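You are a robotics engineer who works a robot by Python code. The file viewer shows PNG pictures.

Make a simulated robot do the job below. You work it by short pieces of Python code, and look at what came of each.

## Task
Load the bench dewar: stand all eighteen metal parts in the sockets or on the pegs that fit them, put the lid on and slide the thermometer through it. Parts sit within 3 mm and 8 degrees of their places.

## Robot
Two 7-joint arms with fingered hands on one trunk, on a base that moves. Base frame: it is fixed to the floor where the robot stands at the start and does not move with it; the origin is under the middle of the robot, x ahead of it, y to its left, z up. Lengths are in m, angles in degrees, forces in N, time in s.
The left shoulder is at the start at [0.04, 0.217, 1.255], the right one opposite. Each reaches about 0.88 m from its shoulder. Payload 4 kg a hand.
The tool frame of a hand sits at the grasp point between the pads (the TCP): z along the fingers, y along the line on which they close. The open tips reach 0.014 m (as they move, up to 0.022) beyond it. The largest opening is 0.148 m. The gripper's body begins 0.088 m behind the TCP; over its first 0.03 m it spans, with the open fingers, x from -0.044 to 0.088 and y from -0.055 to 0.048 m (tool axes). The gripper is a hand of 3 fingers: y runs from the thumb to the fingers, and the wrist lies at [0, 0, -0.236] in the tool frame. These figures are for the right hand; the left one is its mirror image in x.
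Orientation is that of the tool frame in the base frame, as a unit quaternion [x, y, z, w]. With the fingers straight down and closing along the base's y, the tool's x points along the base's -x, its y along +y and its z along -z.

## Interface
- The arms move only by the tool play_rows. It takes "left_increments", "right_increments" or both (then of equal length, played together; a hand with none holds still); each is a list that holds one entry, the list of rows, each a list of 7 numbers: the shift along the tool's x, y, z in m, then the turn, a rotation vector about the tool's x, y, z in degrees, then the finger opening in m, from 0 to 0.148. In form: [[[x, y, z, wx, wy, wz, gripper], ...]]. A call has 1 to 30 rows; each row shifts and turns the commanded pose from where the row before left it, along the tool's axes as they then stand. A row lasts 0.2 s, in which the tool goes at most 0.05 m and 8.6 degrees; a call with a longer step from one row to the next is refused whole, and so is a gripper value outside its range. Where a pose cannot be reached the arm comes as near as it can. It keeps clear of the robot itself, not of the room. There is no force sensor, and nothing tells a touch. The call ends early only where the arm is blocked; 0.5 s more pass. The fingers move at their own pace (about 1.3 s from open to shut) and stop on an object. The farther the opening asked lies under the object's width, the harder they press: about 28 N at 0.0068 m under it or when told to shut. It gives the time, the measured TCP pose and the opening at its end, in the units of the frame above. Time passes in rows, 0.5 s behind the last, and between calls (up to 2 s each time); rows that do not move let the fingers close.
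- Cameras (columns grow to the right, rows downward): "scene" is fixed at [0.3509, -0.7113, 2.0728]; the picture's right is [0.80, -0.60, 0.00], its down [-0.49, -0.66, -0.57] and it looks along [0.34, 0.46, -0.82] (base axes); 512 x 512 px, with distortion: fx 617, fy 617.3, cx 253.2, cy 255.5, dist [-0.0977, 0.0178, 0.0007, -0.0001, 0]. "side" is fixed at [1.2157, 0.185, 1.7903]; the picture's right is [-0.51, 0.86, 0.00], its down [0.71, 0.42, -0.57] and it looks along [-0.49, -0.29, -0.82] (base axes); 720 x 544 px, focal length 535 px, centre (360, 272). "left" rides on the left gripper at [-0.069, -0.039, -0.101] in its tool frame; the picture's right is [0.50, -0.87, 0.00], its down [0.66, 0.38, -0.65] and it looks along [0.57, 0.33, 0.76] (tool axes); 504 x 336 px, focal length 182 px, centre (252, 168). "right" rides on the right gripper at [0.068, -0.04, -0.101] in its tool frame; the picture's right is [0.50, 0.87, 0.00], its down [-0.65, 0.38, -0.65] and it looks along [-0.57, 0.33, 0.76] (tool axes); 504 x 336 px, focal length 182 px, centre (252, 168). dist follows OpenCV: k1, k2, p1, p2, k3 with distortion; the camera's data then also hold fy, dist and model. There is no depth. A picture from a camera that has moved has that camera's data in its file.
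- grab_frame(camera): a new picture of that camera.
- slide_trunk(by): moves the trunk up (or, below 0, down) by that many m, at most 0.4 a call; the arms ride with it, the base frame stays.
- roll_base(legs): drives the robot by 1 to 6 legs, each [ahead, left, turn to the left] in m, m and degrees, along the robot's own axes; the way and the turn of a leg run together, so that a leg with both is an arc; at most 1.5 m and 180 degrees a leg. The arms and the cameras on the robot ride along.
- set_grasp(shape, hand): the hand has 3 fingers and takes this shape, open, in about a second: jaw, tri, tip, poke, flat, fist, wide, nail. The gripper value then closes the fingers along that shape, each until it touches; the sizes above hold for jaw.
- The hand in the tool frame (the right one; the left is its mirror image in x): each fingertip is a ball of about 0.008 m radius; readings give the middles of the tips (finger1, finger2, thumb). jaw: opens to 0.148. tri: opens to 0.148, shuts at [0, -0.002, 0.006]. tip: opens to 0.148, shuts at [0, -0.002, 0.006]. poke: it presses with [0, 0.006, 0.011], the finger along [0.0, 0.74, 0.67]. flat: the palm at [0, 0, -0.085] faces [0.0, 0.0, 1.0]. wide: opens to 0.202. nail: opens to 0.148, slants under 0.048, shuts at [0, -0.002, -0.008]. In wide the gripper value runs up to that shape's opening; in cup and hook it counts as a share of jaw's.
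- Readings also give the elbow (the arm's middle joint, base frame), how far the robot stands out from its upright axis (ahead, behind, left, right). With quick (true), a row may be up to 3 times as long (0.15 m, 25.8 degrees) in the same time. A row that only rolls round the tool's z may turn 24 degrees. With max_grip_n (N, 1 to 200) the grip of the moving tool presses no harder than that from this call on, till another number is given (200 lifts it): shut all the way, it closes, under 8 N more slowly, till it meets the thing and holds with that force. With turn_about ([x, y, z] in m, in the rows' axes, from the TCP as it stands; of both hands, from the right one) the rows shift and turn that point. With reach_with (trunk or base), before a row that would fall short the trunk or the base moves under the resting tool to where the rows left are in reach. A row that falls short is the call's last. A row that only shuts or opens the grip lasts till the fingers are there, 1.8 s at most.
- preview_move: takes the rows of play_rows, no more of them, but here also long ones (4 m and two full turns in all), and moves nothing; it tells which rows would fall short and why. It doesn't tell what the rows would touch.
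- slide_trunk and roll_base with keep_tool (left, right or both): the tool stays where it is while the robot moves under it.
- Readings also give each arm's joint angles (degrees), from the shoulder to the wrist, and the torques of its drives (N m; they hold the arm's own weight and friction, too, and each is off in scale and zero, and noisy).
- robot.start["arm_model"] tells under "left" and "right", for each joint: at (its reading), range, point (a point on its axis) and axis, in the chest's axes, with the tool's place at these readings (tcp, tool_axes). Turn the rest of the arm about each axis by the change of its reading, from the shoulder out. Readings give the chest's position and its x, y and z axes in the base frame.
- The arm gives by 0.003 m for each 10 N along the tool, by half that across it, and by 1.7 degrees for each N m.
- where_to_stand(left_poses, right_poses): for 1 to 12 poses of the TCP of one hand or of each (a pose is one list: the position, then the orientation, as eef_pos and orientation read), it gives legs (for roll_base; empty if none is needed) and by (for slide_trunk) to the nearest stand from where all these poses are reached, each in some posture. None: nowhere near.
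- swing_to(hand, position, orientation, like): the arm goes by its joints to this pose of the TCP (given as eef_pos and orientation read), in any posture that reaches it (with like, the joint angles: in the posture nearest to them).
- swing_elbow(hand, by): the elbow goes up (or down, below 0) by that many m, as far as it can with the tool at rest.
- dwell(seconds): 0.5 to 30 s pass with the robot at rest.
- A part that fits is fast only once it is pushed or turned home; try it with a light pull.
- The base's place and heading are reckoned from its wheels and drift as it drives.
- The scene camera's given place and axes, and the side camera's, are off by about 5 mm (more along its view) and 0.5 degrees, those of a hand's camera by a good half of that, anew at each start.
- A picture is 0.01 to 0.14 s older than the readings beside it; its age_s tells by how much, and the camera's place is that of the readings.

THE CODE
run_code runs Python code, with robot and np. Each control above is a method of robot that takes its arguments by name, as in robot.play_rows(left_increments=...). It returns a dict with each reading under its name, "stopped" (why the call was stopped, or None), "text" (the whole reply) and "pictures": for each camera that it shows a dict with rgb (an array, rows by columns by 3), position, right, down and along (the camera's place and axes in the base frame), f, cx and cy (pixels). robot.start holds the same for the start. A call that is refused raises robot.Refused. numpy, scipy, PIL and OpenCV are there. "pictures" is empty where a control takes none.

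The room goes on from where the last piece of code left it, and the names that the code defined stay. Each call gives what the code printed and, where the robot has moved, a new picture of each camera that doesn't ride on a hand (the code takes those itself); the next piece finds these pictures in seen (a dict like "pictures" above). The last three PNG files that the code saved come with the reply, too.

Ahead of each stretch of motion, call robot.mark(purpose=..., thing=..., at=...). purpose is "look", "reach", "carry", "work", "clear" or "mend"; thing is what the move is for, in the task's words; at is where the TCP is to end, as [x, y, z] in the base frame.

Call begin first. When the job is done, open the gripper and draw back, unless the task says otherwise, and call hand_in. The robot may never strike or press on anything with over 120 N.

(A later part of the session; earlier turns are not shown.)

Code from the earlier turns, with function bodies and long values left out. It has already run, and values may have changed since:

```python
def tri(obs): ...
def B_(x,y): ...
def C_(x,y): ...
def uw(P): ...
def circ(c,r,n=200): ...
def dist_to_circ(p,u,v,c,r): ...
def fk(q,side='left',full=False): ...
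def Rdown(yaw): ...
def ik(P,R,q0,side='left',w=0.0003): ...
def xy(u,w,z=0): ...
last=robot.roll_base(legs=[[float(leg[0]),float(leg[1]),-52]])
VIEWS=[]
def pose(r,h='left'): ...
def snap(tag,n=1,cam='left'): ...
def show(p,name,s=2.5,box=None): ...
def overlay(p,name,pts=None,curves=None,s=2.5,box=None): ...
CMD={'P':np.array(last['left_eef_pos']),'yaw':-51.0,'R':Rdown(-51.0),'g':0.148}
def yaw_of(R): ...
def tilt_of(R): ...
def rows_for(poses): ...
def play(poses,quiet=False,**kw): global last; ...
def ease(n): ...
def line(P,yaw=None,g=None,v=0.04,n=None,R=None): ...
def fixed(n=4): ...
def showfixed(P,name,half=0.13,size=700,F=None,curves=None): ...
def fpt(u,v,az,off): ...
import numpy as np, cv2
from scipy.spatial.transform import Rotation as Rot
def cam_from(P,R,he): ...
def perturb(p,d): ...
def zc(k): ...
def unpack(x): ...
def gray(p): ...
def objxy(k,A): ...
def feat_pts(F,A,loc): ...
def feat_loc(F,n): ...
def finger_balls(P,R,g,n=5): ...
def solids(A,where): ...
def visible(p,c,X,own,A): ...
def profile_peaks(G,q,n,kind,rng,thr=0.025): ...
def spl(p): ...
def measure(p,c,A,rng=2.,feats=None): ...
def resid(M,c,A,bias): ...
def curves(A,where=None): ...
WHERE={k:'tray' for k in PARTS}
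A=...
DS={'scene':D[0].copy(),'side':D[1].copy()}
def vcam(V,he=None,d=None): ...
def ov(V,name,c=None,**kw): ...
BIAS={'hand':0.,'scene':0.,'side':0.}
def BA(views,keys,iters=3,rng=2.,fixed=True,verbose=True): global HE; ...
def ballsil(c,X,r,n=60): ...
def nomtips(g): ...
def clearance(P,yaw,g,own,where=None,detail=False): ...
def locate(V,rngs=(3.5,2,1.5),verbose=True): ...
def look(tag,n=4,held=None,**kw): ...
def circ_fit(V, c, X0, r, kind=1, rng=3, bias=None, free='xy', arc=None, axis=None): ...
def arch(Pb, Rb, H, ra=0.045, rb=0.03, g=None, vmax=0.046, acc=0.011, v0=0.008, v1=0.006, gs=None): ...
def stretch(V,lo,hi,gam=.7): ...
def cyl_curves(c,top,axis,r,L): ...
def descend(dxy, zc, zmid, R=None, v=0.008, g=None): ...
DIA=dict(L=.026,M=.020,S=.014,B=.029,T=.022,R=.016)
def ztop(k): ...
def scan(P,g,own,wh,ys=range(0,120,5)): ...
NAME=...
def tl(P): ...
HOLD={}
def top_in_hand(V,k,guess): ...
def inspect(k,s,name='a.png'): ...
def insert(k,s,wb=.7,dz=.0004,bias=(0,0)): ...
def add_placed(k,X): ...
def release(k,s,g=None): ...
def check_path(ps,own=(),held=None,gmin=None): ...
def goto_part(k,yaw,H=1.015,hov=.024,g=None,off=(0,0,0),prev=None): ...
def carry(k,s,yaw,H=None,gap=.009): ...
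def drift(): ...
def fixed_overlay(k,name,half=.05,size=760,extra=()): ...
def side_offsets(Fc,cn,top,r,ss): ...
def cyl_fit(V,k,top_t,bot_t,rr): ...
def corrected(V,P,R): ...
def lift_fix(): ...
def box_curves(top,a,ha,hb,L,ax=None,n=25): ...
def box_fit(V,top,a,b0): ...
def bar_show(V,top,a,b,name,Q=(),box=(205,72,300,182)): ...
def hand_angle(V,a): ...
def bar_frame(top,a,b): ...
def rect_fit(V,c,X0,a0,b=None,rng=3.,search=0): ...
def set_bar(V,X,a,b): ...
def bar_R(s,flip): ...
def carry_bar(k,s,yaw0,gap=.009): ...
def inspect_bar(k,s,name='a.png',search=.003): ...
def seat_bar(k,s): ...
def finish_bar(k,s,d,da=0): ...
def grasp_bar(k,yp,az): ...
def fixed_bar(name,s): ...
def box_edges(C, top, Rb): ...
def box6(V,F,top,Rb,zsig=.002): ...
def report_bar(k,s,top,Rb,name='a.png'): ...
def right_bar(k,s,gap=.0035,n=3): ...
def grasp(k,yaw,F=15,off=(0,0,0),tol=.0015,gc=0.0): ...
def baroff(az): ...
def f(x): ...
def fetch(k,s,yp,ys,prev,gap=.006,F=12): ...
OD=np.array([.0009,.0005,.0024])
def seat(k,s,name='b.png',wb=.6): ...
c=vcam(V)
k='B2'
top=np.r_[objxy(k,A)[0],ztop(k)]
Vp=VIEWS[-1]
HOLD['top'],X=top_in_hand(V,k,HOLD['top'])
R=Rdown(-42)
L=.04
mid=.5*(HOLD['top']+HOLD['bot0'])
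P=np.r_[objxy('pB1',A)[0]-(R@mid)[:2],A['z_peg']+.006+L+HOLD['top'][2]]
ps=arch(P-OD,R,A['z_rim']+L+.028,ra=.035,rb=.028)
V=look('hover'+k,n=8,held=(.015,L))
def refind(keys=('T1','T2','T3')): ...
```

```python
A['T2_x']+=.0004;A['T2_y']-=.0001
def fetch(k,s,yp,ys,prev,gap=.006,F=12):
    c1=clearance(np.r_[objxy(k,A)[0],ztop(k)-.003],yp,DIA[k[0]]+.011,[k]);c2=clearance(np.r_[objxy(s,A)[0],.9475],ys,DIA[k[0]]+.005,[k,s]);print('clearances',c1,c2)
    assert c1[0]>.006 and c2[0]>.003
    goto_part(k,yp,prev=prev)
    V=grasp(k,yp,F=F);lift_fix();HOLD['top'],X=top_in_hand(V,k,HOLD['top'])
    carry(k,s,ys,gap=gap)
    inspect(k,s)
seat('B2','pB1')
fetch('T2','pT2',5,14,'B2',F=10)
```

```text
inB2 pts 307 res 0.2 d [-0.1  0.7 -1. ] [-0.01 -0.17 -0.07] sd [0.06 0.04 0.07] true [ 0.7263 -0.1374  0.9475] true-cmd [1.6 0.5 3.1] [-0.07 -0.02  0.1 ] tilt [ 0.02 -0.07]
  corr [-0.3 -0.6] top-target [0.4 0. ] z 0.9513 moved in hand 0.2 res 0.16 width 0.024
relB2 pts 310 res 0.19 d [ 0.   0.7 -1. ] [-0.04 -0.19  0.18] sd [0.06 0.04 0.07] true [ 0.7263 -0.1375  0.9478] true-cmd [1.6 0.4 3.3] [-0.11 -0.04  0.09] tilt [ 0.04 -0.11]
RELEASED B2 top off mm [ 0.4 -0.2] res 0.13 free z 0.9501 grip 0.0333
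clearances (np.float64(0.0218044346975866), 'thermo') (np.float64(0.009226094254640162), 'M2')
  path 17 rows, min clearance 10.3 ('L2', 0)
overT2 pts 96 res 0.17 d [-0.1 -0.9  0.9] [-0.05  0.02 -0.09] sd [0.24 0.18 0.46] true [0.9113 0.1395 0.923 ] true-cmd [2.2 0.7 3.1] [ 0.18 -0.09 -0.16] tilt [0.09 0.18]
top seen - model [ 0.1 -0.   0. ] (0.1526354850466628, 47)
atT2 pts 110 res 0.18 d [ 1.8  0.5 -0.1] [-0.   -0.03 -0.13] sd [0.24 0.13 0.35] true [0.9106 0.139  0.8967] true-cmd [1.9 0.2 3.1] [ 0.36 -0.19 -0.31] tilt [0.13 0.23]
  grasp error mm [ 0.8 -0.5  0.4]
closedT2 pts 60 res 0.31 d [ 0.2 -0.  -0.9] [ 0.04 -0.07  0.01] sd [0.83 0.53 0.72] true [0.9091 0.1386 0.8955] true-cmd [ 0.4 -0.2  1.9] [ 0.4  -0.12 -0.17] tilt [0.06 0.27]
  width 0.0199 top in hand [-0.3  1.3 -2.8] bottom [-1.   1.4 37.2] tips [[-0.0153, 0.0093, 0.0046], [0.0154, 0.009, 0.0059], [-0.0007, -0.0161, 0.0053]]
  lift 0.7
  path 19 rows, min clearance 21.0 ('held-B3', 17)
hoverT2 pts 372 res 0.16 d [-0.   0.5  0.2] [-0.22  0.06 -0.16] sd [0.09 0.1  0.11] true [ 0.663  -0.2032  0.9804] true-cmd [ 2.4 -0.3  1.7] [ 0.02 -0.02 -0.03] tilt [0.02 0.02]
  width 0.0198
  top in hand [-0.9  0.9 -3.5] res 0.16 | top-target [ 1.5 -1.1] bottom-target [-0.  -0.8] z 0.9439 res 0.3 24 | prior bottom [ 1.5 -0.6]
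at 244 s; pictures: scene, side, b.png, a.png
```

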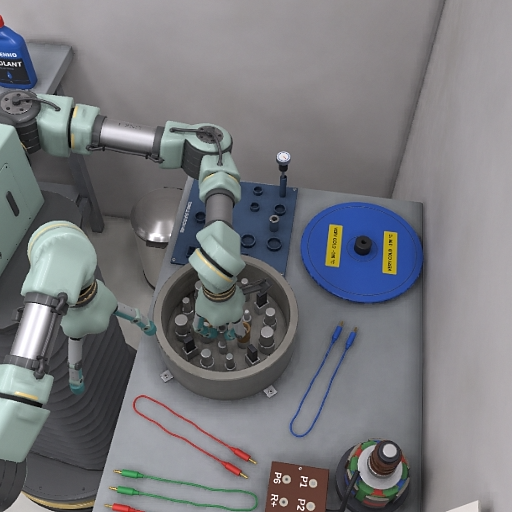

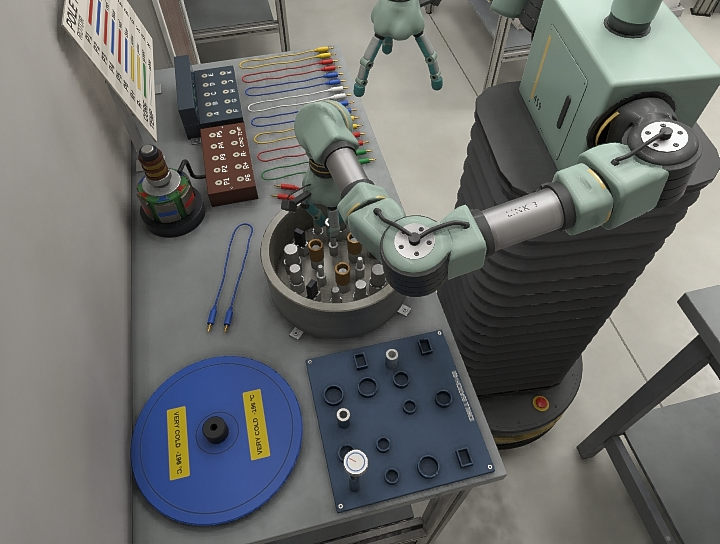

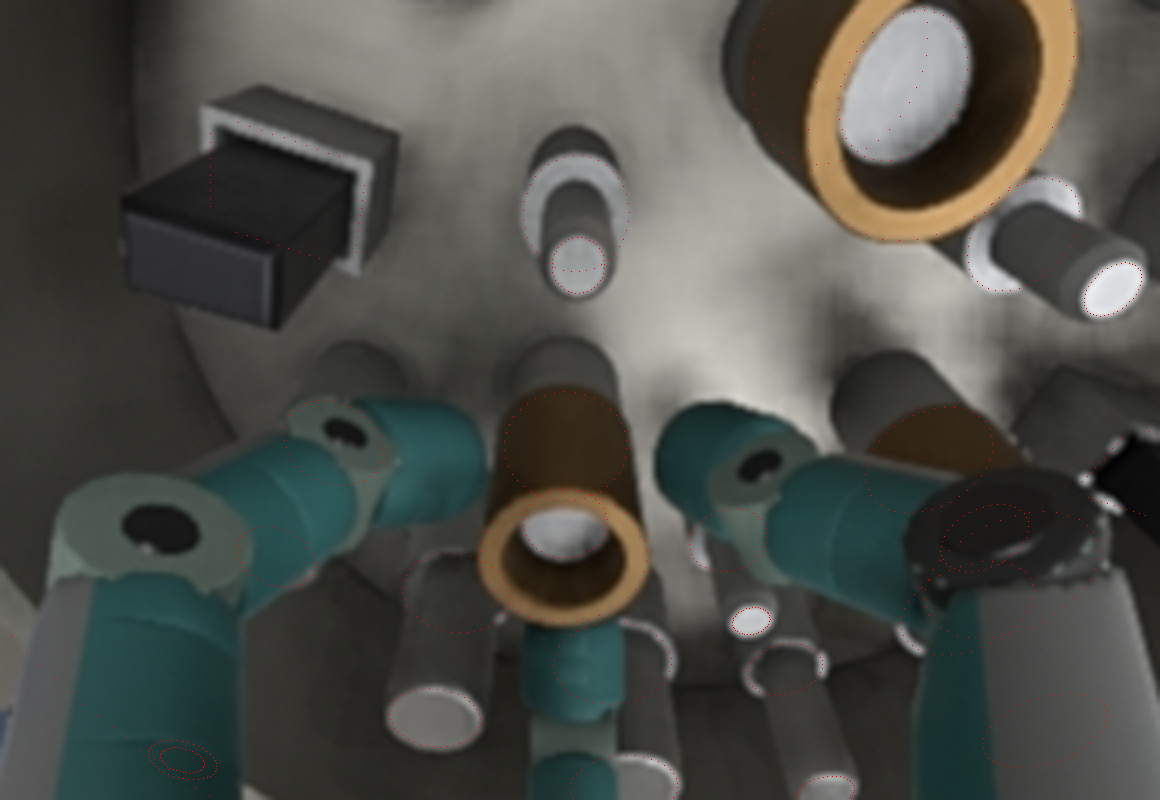

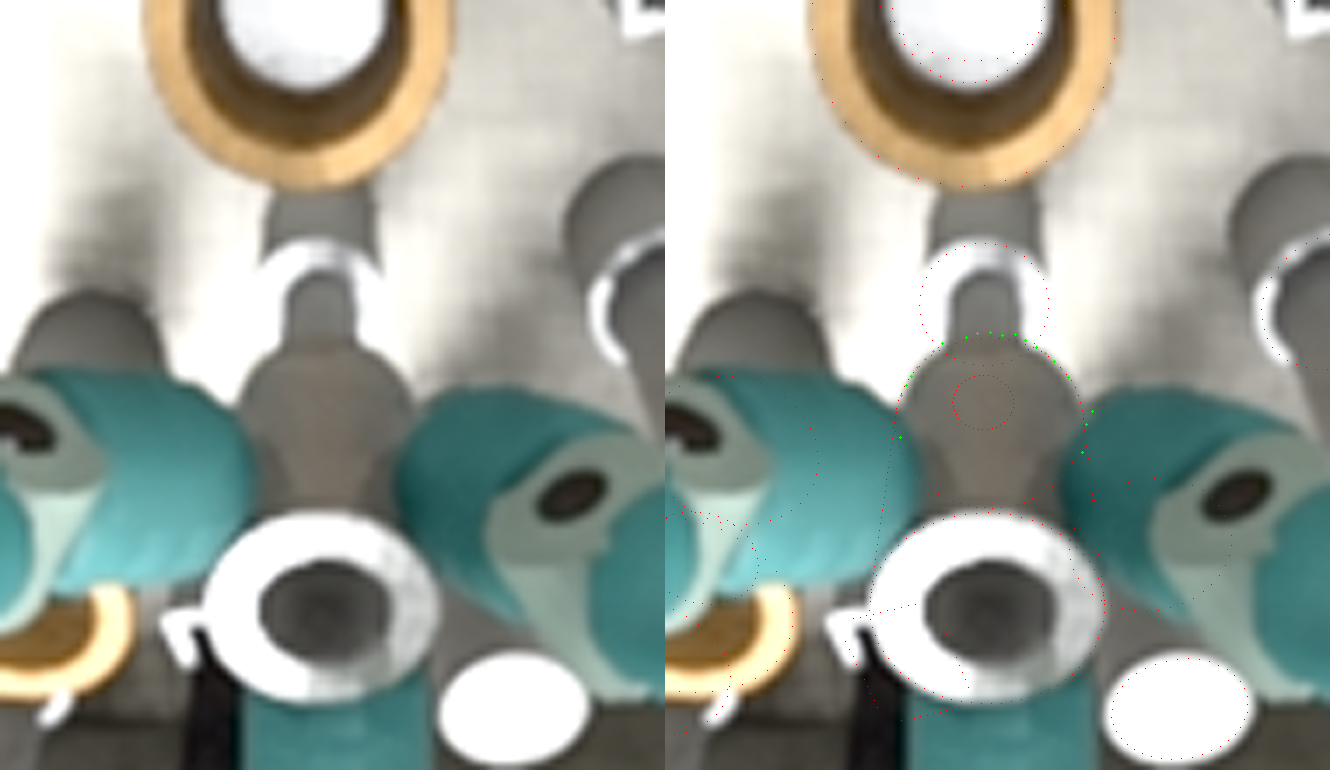

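```python
OD=np.array([.0011,.0005,.0026]);OT=np.array([.001,.0005,.0022])
seat('T2','pT2',wb=.5)
RF=dict(refind())
fetch('T3','pT3',15,17,'T2',F=10)
```

```text
inT2 pts 338 res 0.18 d [-0.3 -0.2 -0.7] [-0.12  0.05 -0.12] sd [0.05 0.06 0.08] true [ 0.6626 -0.2027  0.9475] true-cmd [ 1.9 -0.3  2.9] [ 0.12 -0.03 -0.11] tilt [0.03 0.12]
  corr [0.1 0.4] top-target [ 1.1 -0.7] z 0.951 moved in hand 0.1 res 0.19 width 0.0198
relT2 pts 352 res 0.19 d [-0.4 -0.3 -0.8] [-0.13  0.03 -0.1 ] sd [0.04 0.06 0.07] true [ 0.6626 -0.2027  0.947 ] true-cmd [ 1.9 -0.2  2.4] [ 0.12 -0.06 -0.1 ] tilt [0.06 0.12]
RELEASED T2 top off mm [-0.3 -0.1] res 0.13 free z 0.9499 grip 0.0279
numpy/_core/fromnumeric.py:3860: RuntimeWarning: Mean of empty slice.
  return _methods._mean(a, axis=axis, dtype=dtype,
numpy/_core/_methods.py:144: RuntimeWarning: invalid value encountered in scalar divide
  ret = ret.dtype.type(ret / rcount)
T1 [(array([0., 0., 0.]), nan, 0), (array([0.1, 0. , 0. ]), 0.1, 48)]
T3 [(array([0.3, 0.3, 0. ]), 0.13, 48), (array([0., 0., 0.]), 0.09, 48)]
clearances (np.float64(0.025174420247706202), 'thermo') (np.float64(0.007563457224015349), 'R2')
  path 17 rows, min clearance 7.6 ('M2', 0)
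overT3 pts 84 res 0.13 d [ 0.6 -0.6  0.4] [-0.01 -0.03  0.06] sd [0.26 0.13 0.5 ] true [0.9559 0.0081 0.9221] true-cmd [ 1.  -0.2  2. ] [-0.15  0.18 -0.01] tilt [-0.18 -0.15]
top seen - model [ 0.1 -0.   0. ] (0.11674167860863582, 46)
atT3 pts 81 res 0.16 d [ 1.5 -0.1  0.1] [-0.   -0.09  0.07] sd [0.34 0.11 0.45] true [0.9572 0.0083 0.8972] true-cmd [ 2.2 -0.2  3. ] [-0.16  0.37  0.  ] tilt [-0.25 -0.05]
  grasp error mm [ 1.2 -0.4  0.9]
closedT3 pts 14 res 0.26 d [ 0.1 -0.5 -0.3] [ 0.   -0.03  0.03] sd [0.94 0.68 0.59] true [0.9559 0.0078 0.8965] true-cmd [ 0.8 -0.6  2.3] [-0.26  0.42 -0.04] tilt [-0.3  -0.16]
  width 0.0192 top in hand [ 0.9  1.3 -1.8] bottom [-0.8  1.6 38.2] tips [[-0.0153, 0.0092, 0.005], [0.0165, 0.0093, 0.0041], [0.0006, -0.0149, 0.0043]]
  lift 1.5
  path 16 rows, min clearance 17.9 ('held-B3', 14)
hoverT3 pts 361 res 0.17 d [-0.1 -0.4 -0.2] [-0.07 -0.16  0.07] sd [0.07 0.08 0.11] true [ 0.7389 -0.1817  0.9812] true-cmd [1.2 0.2 2.5] [-0.24  0.16 -0.02] tilt [-0.16 -0.24]
  width 0.0192
  top in hand [ 0.   0.6 -3.3] res 0.41 | top-target [-0.2 -1.1] bottom-target [-0.8 -0.6] z 0.9445 res 0.3 24 | prior bottom [ 0.2 -0. ]
at 259 s; pictures: scene, side, b.png, a.png
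```

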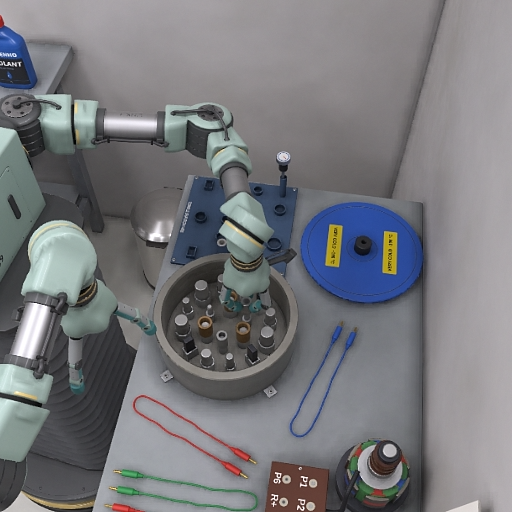

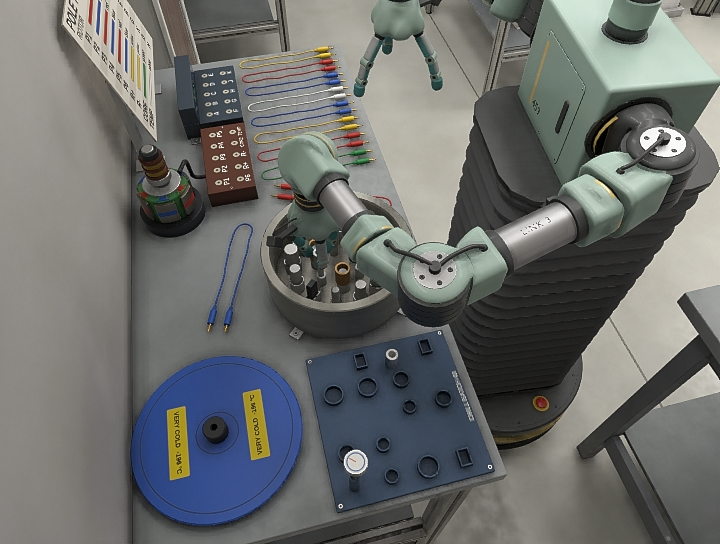

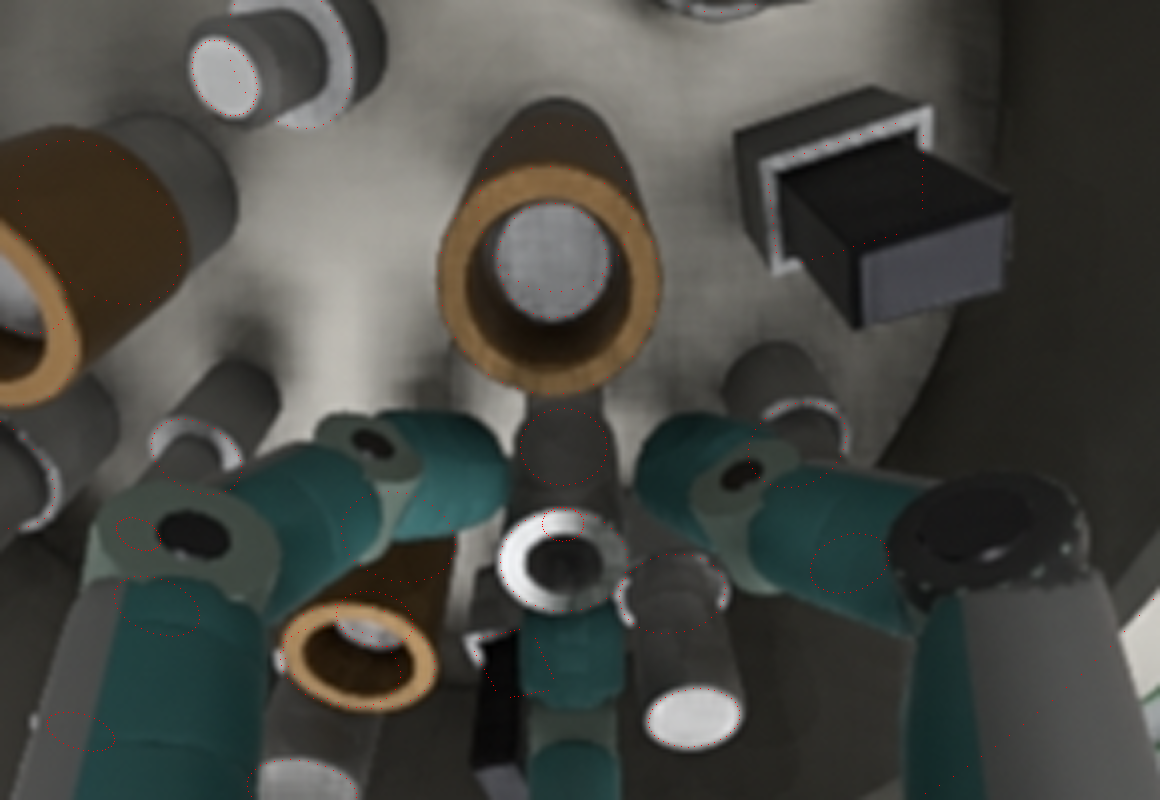

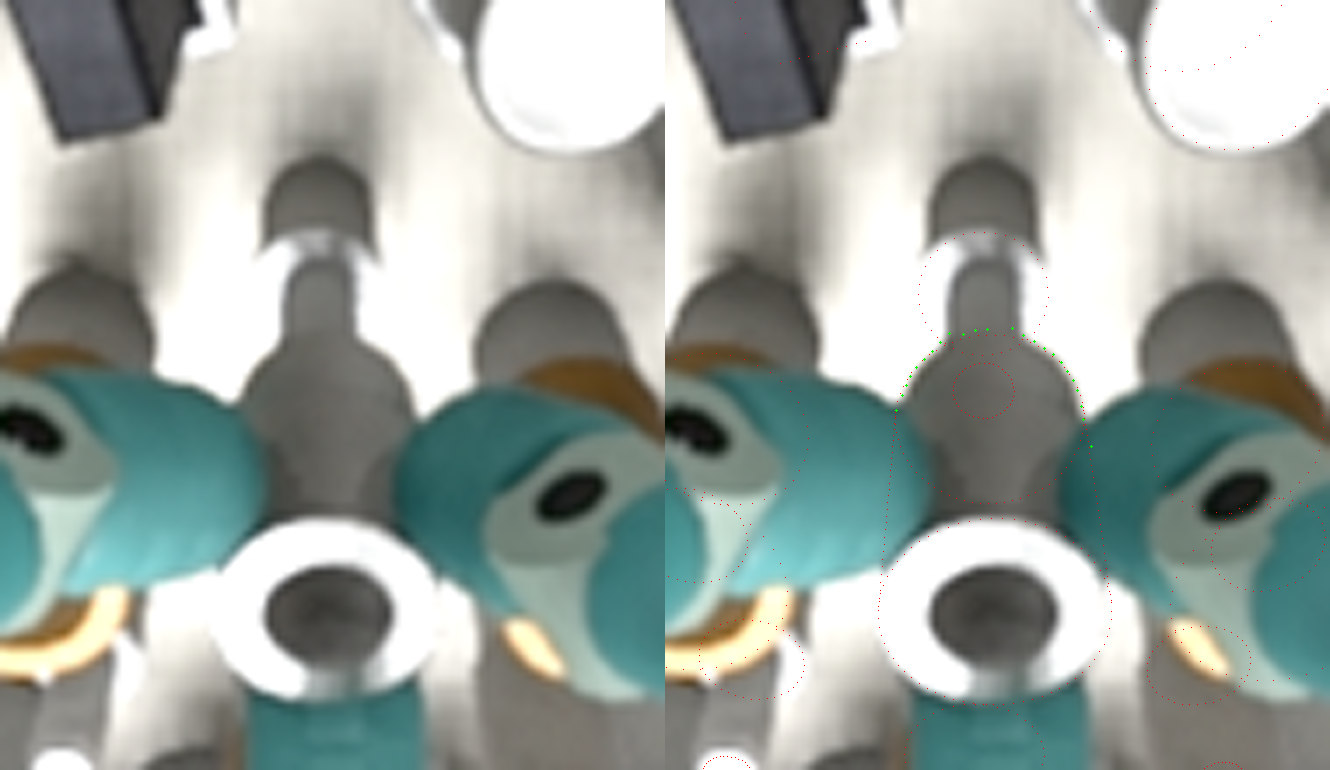

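```python
seat('T3','pT3',wb=.5)
fetch('T1','pT1',15,10,'T3',F=10)
```

```text
inT3 pts 312 res 0.16 d [-0.   1.2  0.1] [-0.   -0.1  -0.01] sd [0.06 0.06 0.08] true [ 0.7399 -0.1818  0.9479] true-cmd [ 1.6 -0.6  3.3] [-0.17  0.23 -0.1 ] tilt [-0.23 -0.17]
  corr [0.5 0.6] top-target [ 0.7 -0.5] z 0.9512 moved in hand 0.7 res 0.48 width 0.0192
relT3 pts 320 res 0.17 d [-0.3 -0.  -0.4] [-0.   -0.12 -0.  ] sd [0.06 0.05 0.08] true [ 0.74   -0.1811  0.9464] true-cmd [1.7 0.1 1.9] [-0.17  0.2  -0.1 ] tilt [-0.2  -0.17]
RELEASED T3 top off mm [ 0.1 -0.5] res 0.34 free z 0.9481 grip 0.0272
clearances (np.float64(0.03194945015932711), 'wall') (np.float64(0.0084139611389205), 'S1')
  path 14 rows, min clearance 8.0 ('R2', 0)
overT1 pts 131 res 0.24 d [0.9 0.2 0.1] [0.04 0.06 0.09] sd [0.18 0.11 0.27] true [0.8138 0.0247 0.9204] true-cmd [1.7 1.  0.3] [-0.09  0.15  0.15] tilt [-0.15 -0.09]
top seen - model [ 0. -0.  0.] (0.1932954931339995, 48)
atT1 pts 61 res 0.14 d [-0.2  0.5  0. ] [-0.02 -0.    0.  ] sd [0.33 0.11 0.46] true [0.8135 0.0235 0.8969] true-cmd [1.6 0.  2.1] [-0.22  0.2   0.28] tilt [-0.09 -0.15]
  grasp error mm [ 0.3 -0.7  0.6]
closedT1 pts 0 res None d [0. 0. 0.] [0. 0. 0.] sd [1. 1. 1.] true [0.8135 0.0231 0.8968] true-cmd [ 1.6 -0.4  2. ] [-0.19  0.21  0.16] tilt [-0.1  -0.13]
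  width 0.0177 top in hand [-0.2 -0.2 -1.5] bottom [-0.2  1.9 38.5] tips [[-0.0147, 0.0086, 0.0058], [0.0139, 0.0081, 0.0065], [-0.0001, -0.0169, 0.0057]]
  lift 0.0
  path 14 rows, min clearance 18.2 ('held-B1', 13)
hoverT1 pts 315 res 0.14 d [-0.3  0.9 -0.7] [-0.05  0.1   0.02] sd [0.07 0.09 0.11] true [ 0.6827 -0.1268  0.9817] true-cmd [ 1.5 -1.4  1.2] [-0.19  0.32  0.35] tilt [-0.32 -0.19]
  width 0.0186
  top in hand [-0.2  0.4 -1.5] res 0.19 | top-target [ 0.5 -2.4] bottom-target [ 0.7 -3.5] z 0.9432 res 0.26 24 | prior bottom [ 0. -1.]
at 271 s; pictures: scene, side, b.png, a.png
```

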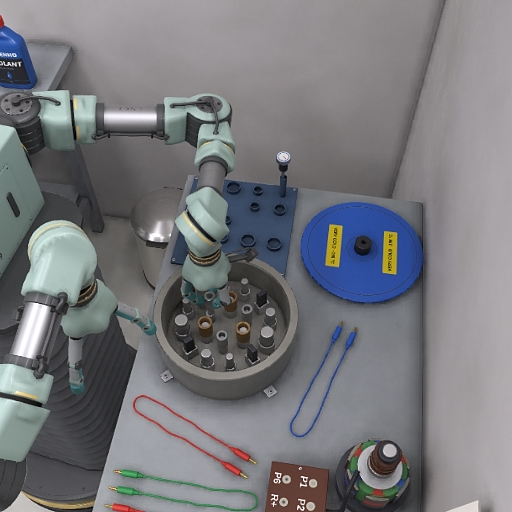

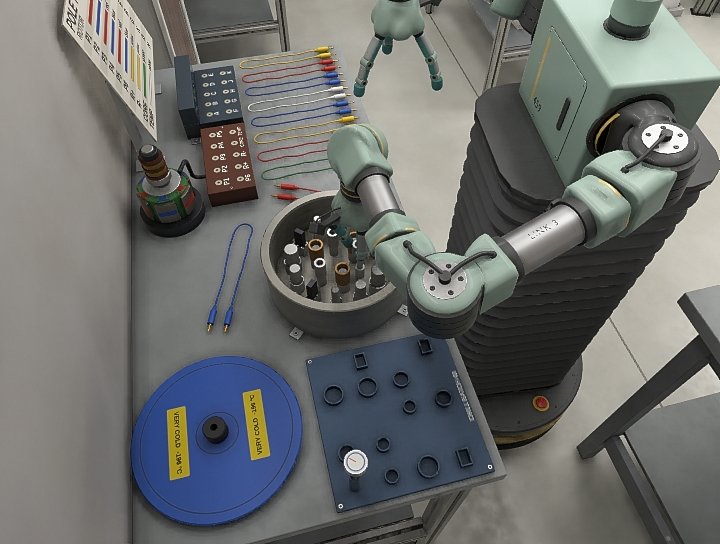

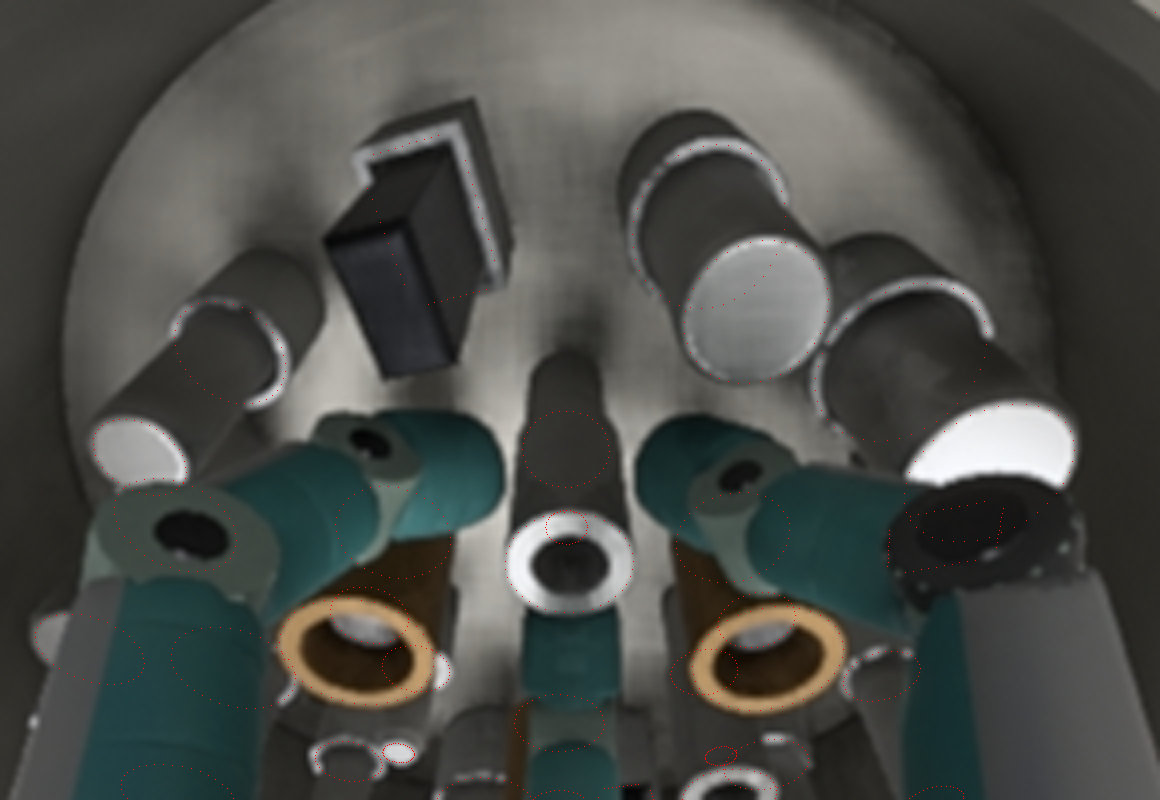

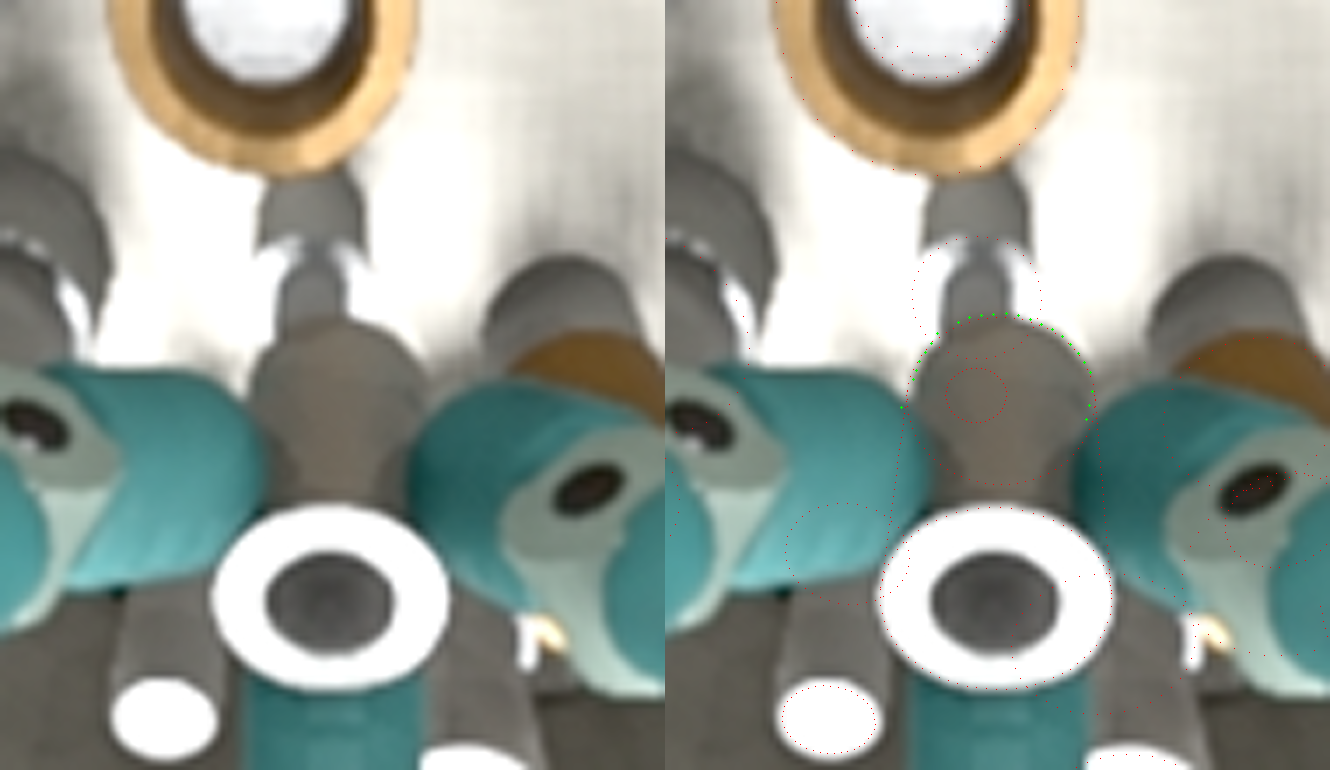

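```python
OD=np.array([.0014,.0001,.0027])
seat('T1','pT1',wb=.65)
print(last['text'])
```

```text
inT1 pts 307 res 0.18 d [-0.7  0.5  0.9] [-0.    0.21  0.02] sd [0.06 0.05 0.08] true [ 0.6815 -0.1237  0.9486] true-cmd [ 0.8 -0.5  2. ] [-0.13  0.42  0.35] tilt [-0.42 -0.13]
  corr [-0.5  2.2] top-target [-0.8  0.7] z 0.9501 moved in hand 0.1 res 0.13 width 0.0186
relT1 pts 317 res 0.17 d [-0.7  0.6  0.8] [-0.02  0.2   0.02] sd [0.06 0.05 0.08] true [ 0.6819 -0.1233  0.9487] true-cmd [ 1.2 -0.1  2.1] [-0.15  0.41  0.35] tilt [-0.41 -0.16]
RELEASED T1 top off mm [ 0.5 -0.1] res 0.1 free z 0.9498 grip 0.0265
clock: 274.5
left_eef_pos: [0.6826, -0.1239, 0.9479]
left_orientation: [-0.09, 0.996, -0.001, -0.002]
left_grip_width: 0.0265
left_shape: jaw
left_fingertips: [[-0.0187, 0.0111, 0.006], [0.0192, 0.0113, 0.0059], [0.0, -0.0215, 0.0068]]
left_joint angles: [76.9, 28.3, -84.7, 108.8, -138.4, 113.0, 13.8]
left_joint torques: [16.49, 1.45, 5.55, 1.38, -0.03, -0.17, -0.33]
left_elbow: [0.838, 0.1127, 1.1801]
right_eef_pos: [0.4348, -0.1987, 1.1839]
right_orientation: [0.431, 0.902, 0.001, -0.001]
right_grip_width: 0.1482
right_shape: jaw
right_fingertips: [[0.0701, 0.0409, 0.0058], [-0.0715, 0.0411, 0.0061], [0.0007, -0.0821, 0.0056]]
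right_joint angles: [104.6, 36.7, -71.8, 124.9, -112.6, 131.8, 135.2]
right_joint torques: [13.04, -1.28, 5.48, -2.14, 0.02, 0.08, -0.06]
right_elbow: [0.2173, -0.3544, 1.3397]
left joints allow a turn about the tool's z of: [200.0, -180.0]
trunk travel left (down, up): [-0.424, 0.081]
robot x, y, heading: [0.3242, 0.1717, -51.1]
stands out: [0.547, 0.276, 0.425, 0.484]
chest position: [0.3284, 0.1635, 1.2525]
chest axes: [[0.6291, -0.7773, -0.0045], [0.7773, 0.6291, 0.0003], [0.0026, -0.0037, 1.0]]
at 275 s; pictures: scene, side, b.png
```

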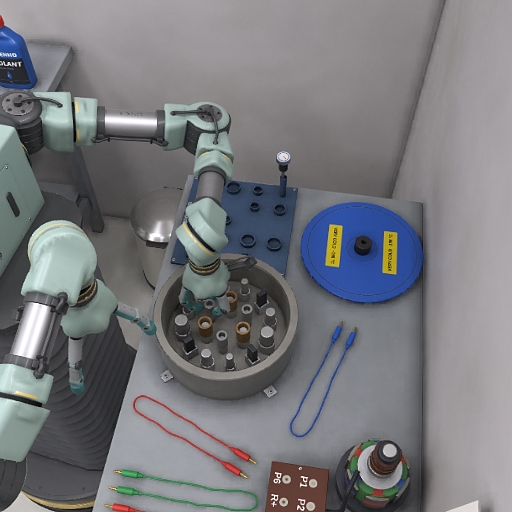

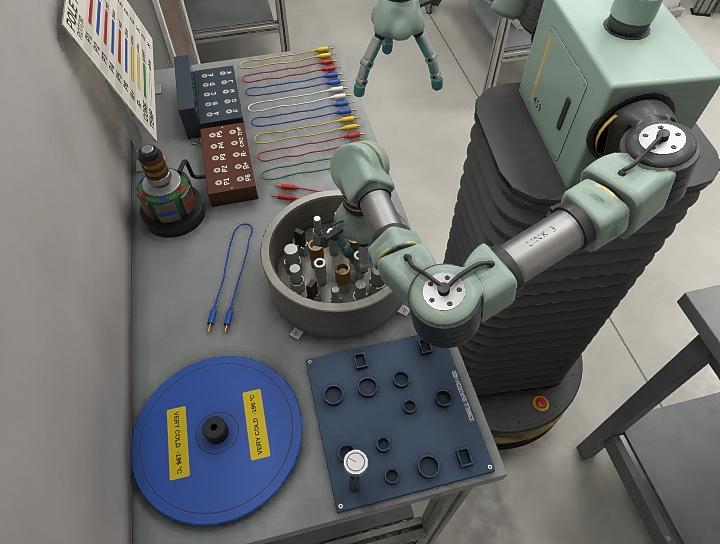

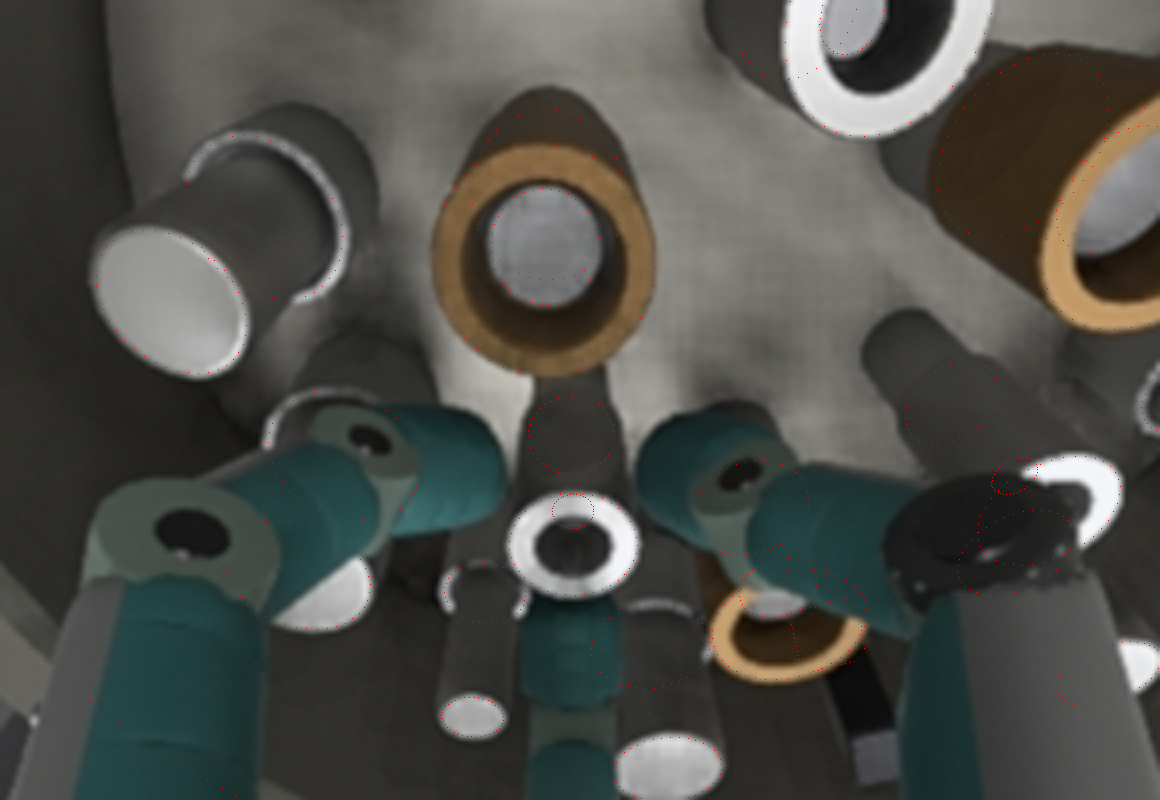

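```python
F=fixed(8)
cs_,cd_=perturb(F['scene'],DS['scene']),perturb(F['side'],DS['side'])
def Sb(x,y):return (cs_,260+(x+.5)/6-.5,135+(y+.5)/6-.5)
def Da(x,y):return (cd_,120+(x+.5)/5-.5,340+(y+.5)/5-.5)
W2=[W for W in VIEWS if W['tag']=='aboveL3b'][0];c2=vcam(W2)
print('hole',tri([Sb(619,641),Da(468,436)]),tri([Sb(619,641),Da(468,436),(c2,1237/2.5,10/2.5)]))
for a,b in[((417,535),(656,602)),((497,544),(751,578)),((392,783),(614,265)),((474,794),(701,243)),((745,575),(349,678)),((824,584),(251,703)),((735,826),(326,330)),((818,838),(235,351))]:
    pass
lab=[((417,535),(751,578)),((497,544),(656,602)),((392,783),(701,243)),((474,794),(614,265)),((745,575),(349,678)),((824,584),(251,703)),((735,826),(326,330)),((818,838),(235,351))]
LP=np.array([tri([Sb(*a),Da(*b)])[0] for a,b in lab]);print(LP.round(4),LP.mean(0))
kx,ky=LP.mean(0)[:2];zl=LP[:,2].mean();zk=tri([Sb(619,641),Da(468,436)])[0][2]
cs=[circ([kx,ky,zl],.150,200),circ([kx,ky,zl],.134,200),circ([kx,ky,zk],.020,60),circ([kx,ky,zl],.020,60),circ([kx,ky,zk],.0055,30),circ([kx,ky,.852],.128,100)]
c2['rgb']=W2['rgb'];c2['rgbf']=np.clip(W2['rgbf']/150,0,1)**.7*255
overlay(c2,'a.png',curves=cs,s=6,box=(290,0,504,150))
cd_['rgb']=F['side']['rgb'];cd_['rgbf']=np.clip(F['side']['rgbf']/180,0,1)**.7*255;overlay(cd_,'b.png',curves=cs,s=6,box=(120,345,315,540))
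W3=[W for W in VIEWS if W['tag']=='atL3b'][0];c3=vcam(W3);c3['rgb']=W3['rgb'];c3['rgbf']=W3['rgbf'];overlay(c3,'c.png',curves=cs,s=5,box=(290,0,504,200))
```

```text
hole (array([ 1.08787171, -0.16715751,  0.89468749]), [np.float64(0.0006524012780596003), np.float64(0.0006524012780595911)]) (array([ 1.08779421, -0.16716987,  0.894577  ]), [np.float64(0.0005951945752815216), np.float64(0.0007198249116740239), np.float64(0.00017947028495354894)])
[[ 1.0722 -0.0648  0.8676]
 [ 1.0956 -0.0875  0.8678]
 [ 0.9849 -0.1534  0.8671]
 [ 1.008  -0.1757  0.8662]
 [ 1.1683 -0.1593  0.8678]
 [ 1.1914 -0.1817  0.868 ]
 [ 1.0811 -0.2478  0.8672]
 [ 1.104  -0.2707  0.8665]] [ 1.08819077 -0.16761559  0.86728162]
at 275 s; pictures: a.png, b.png, c.png
```

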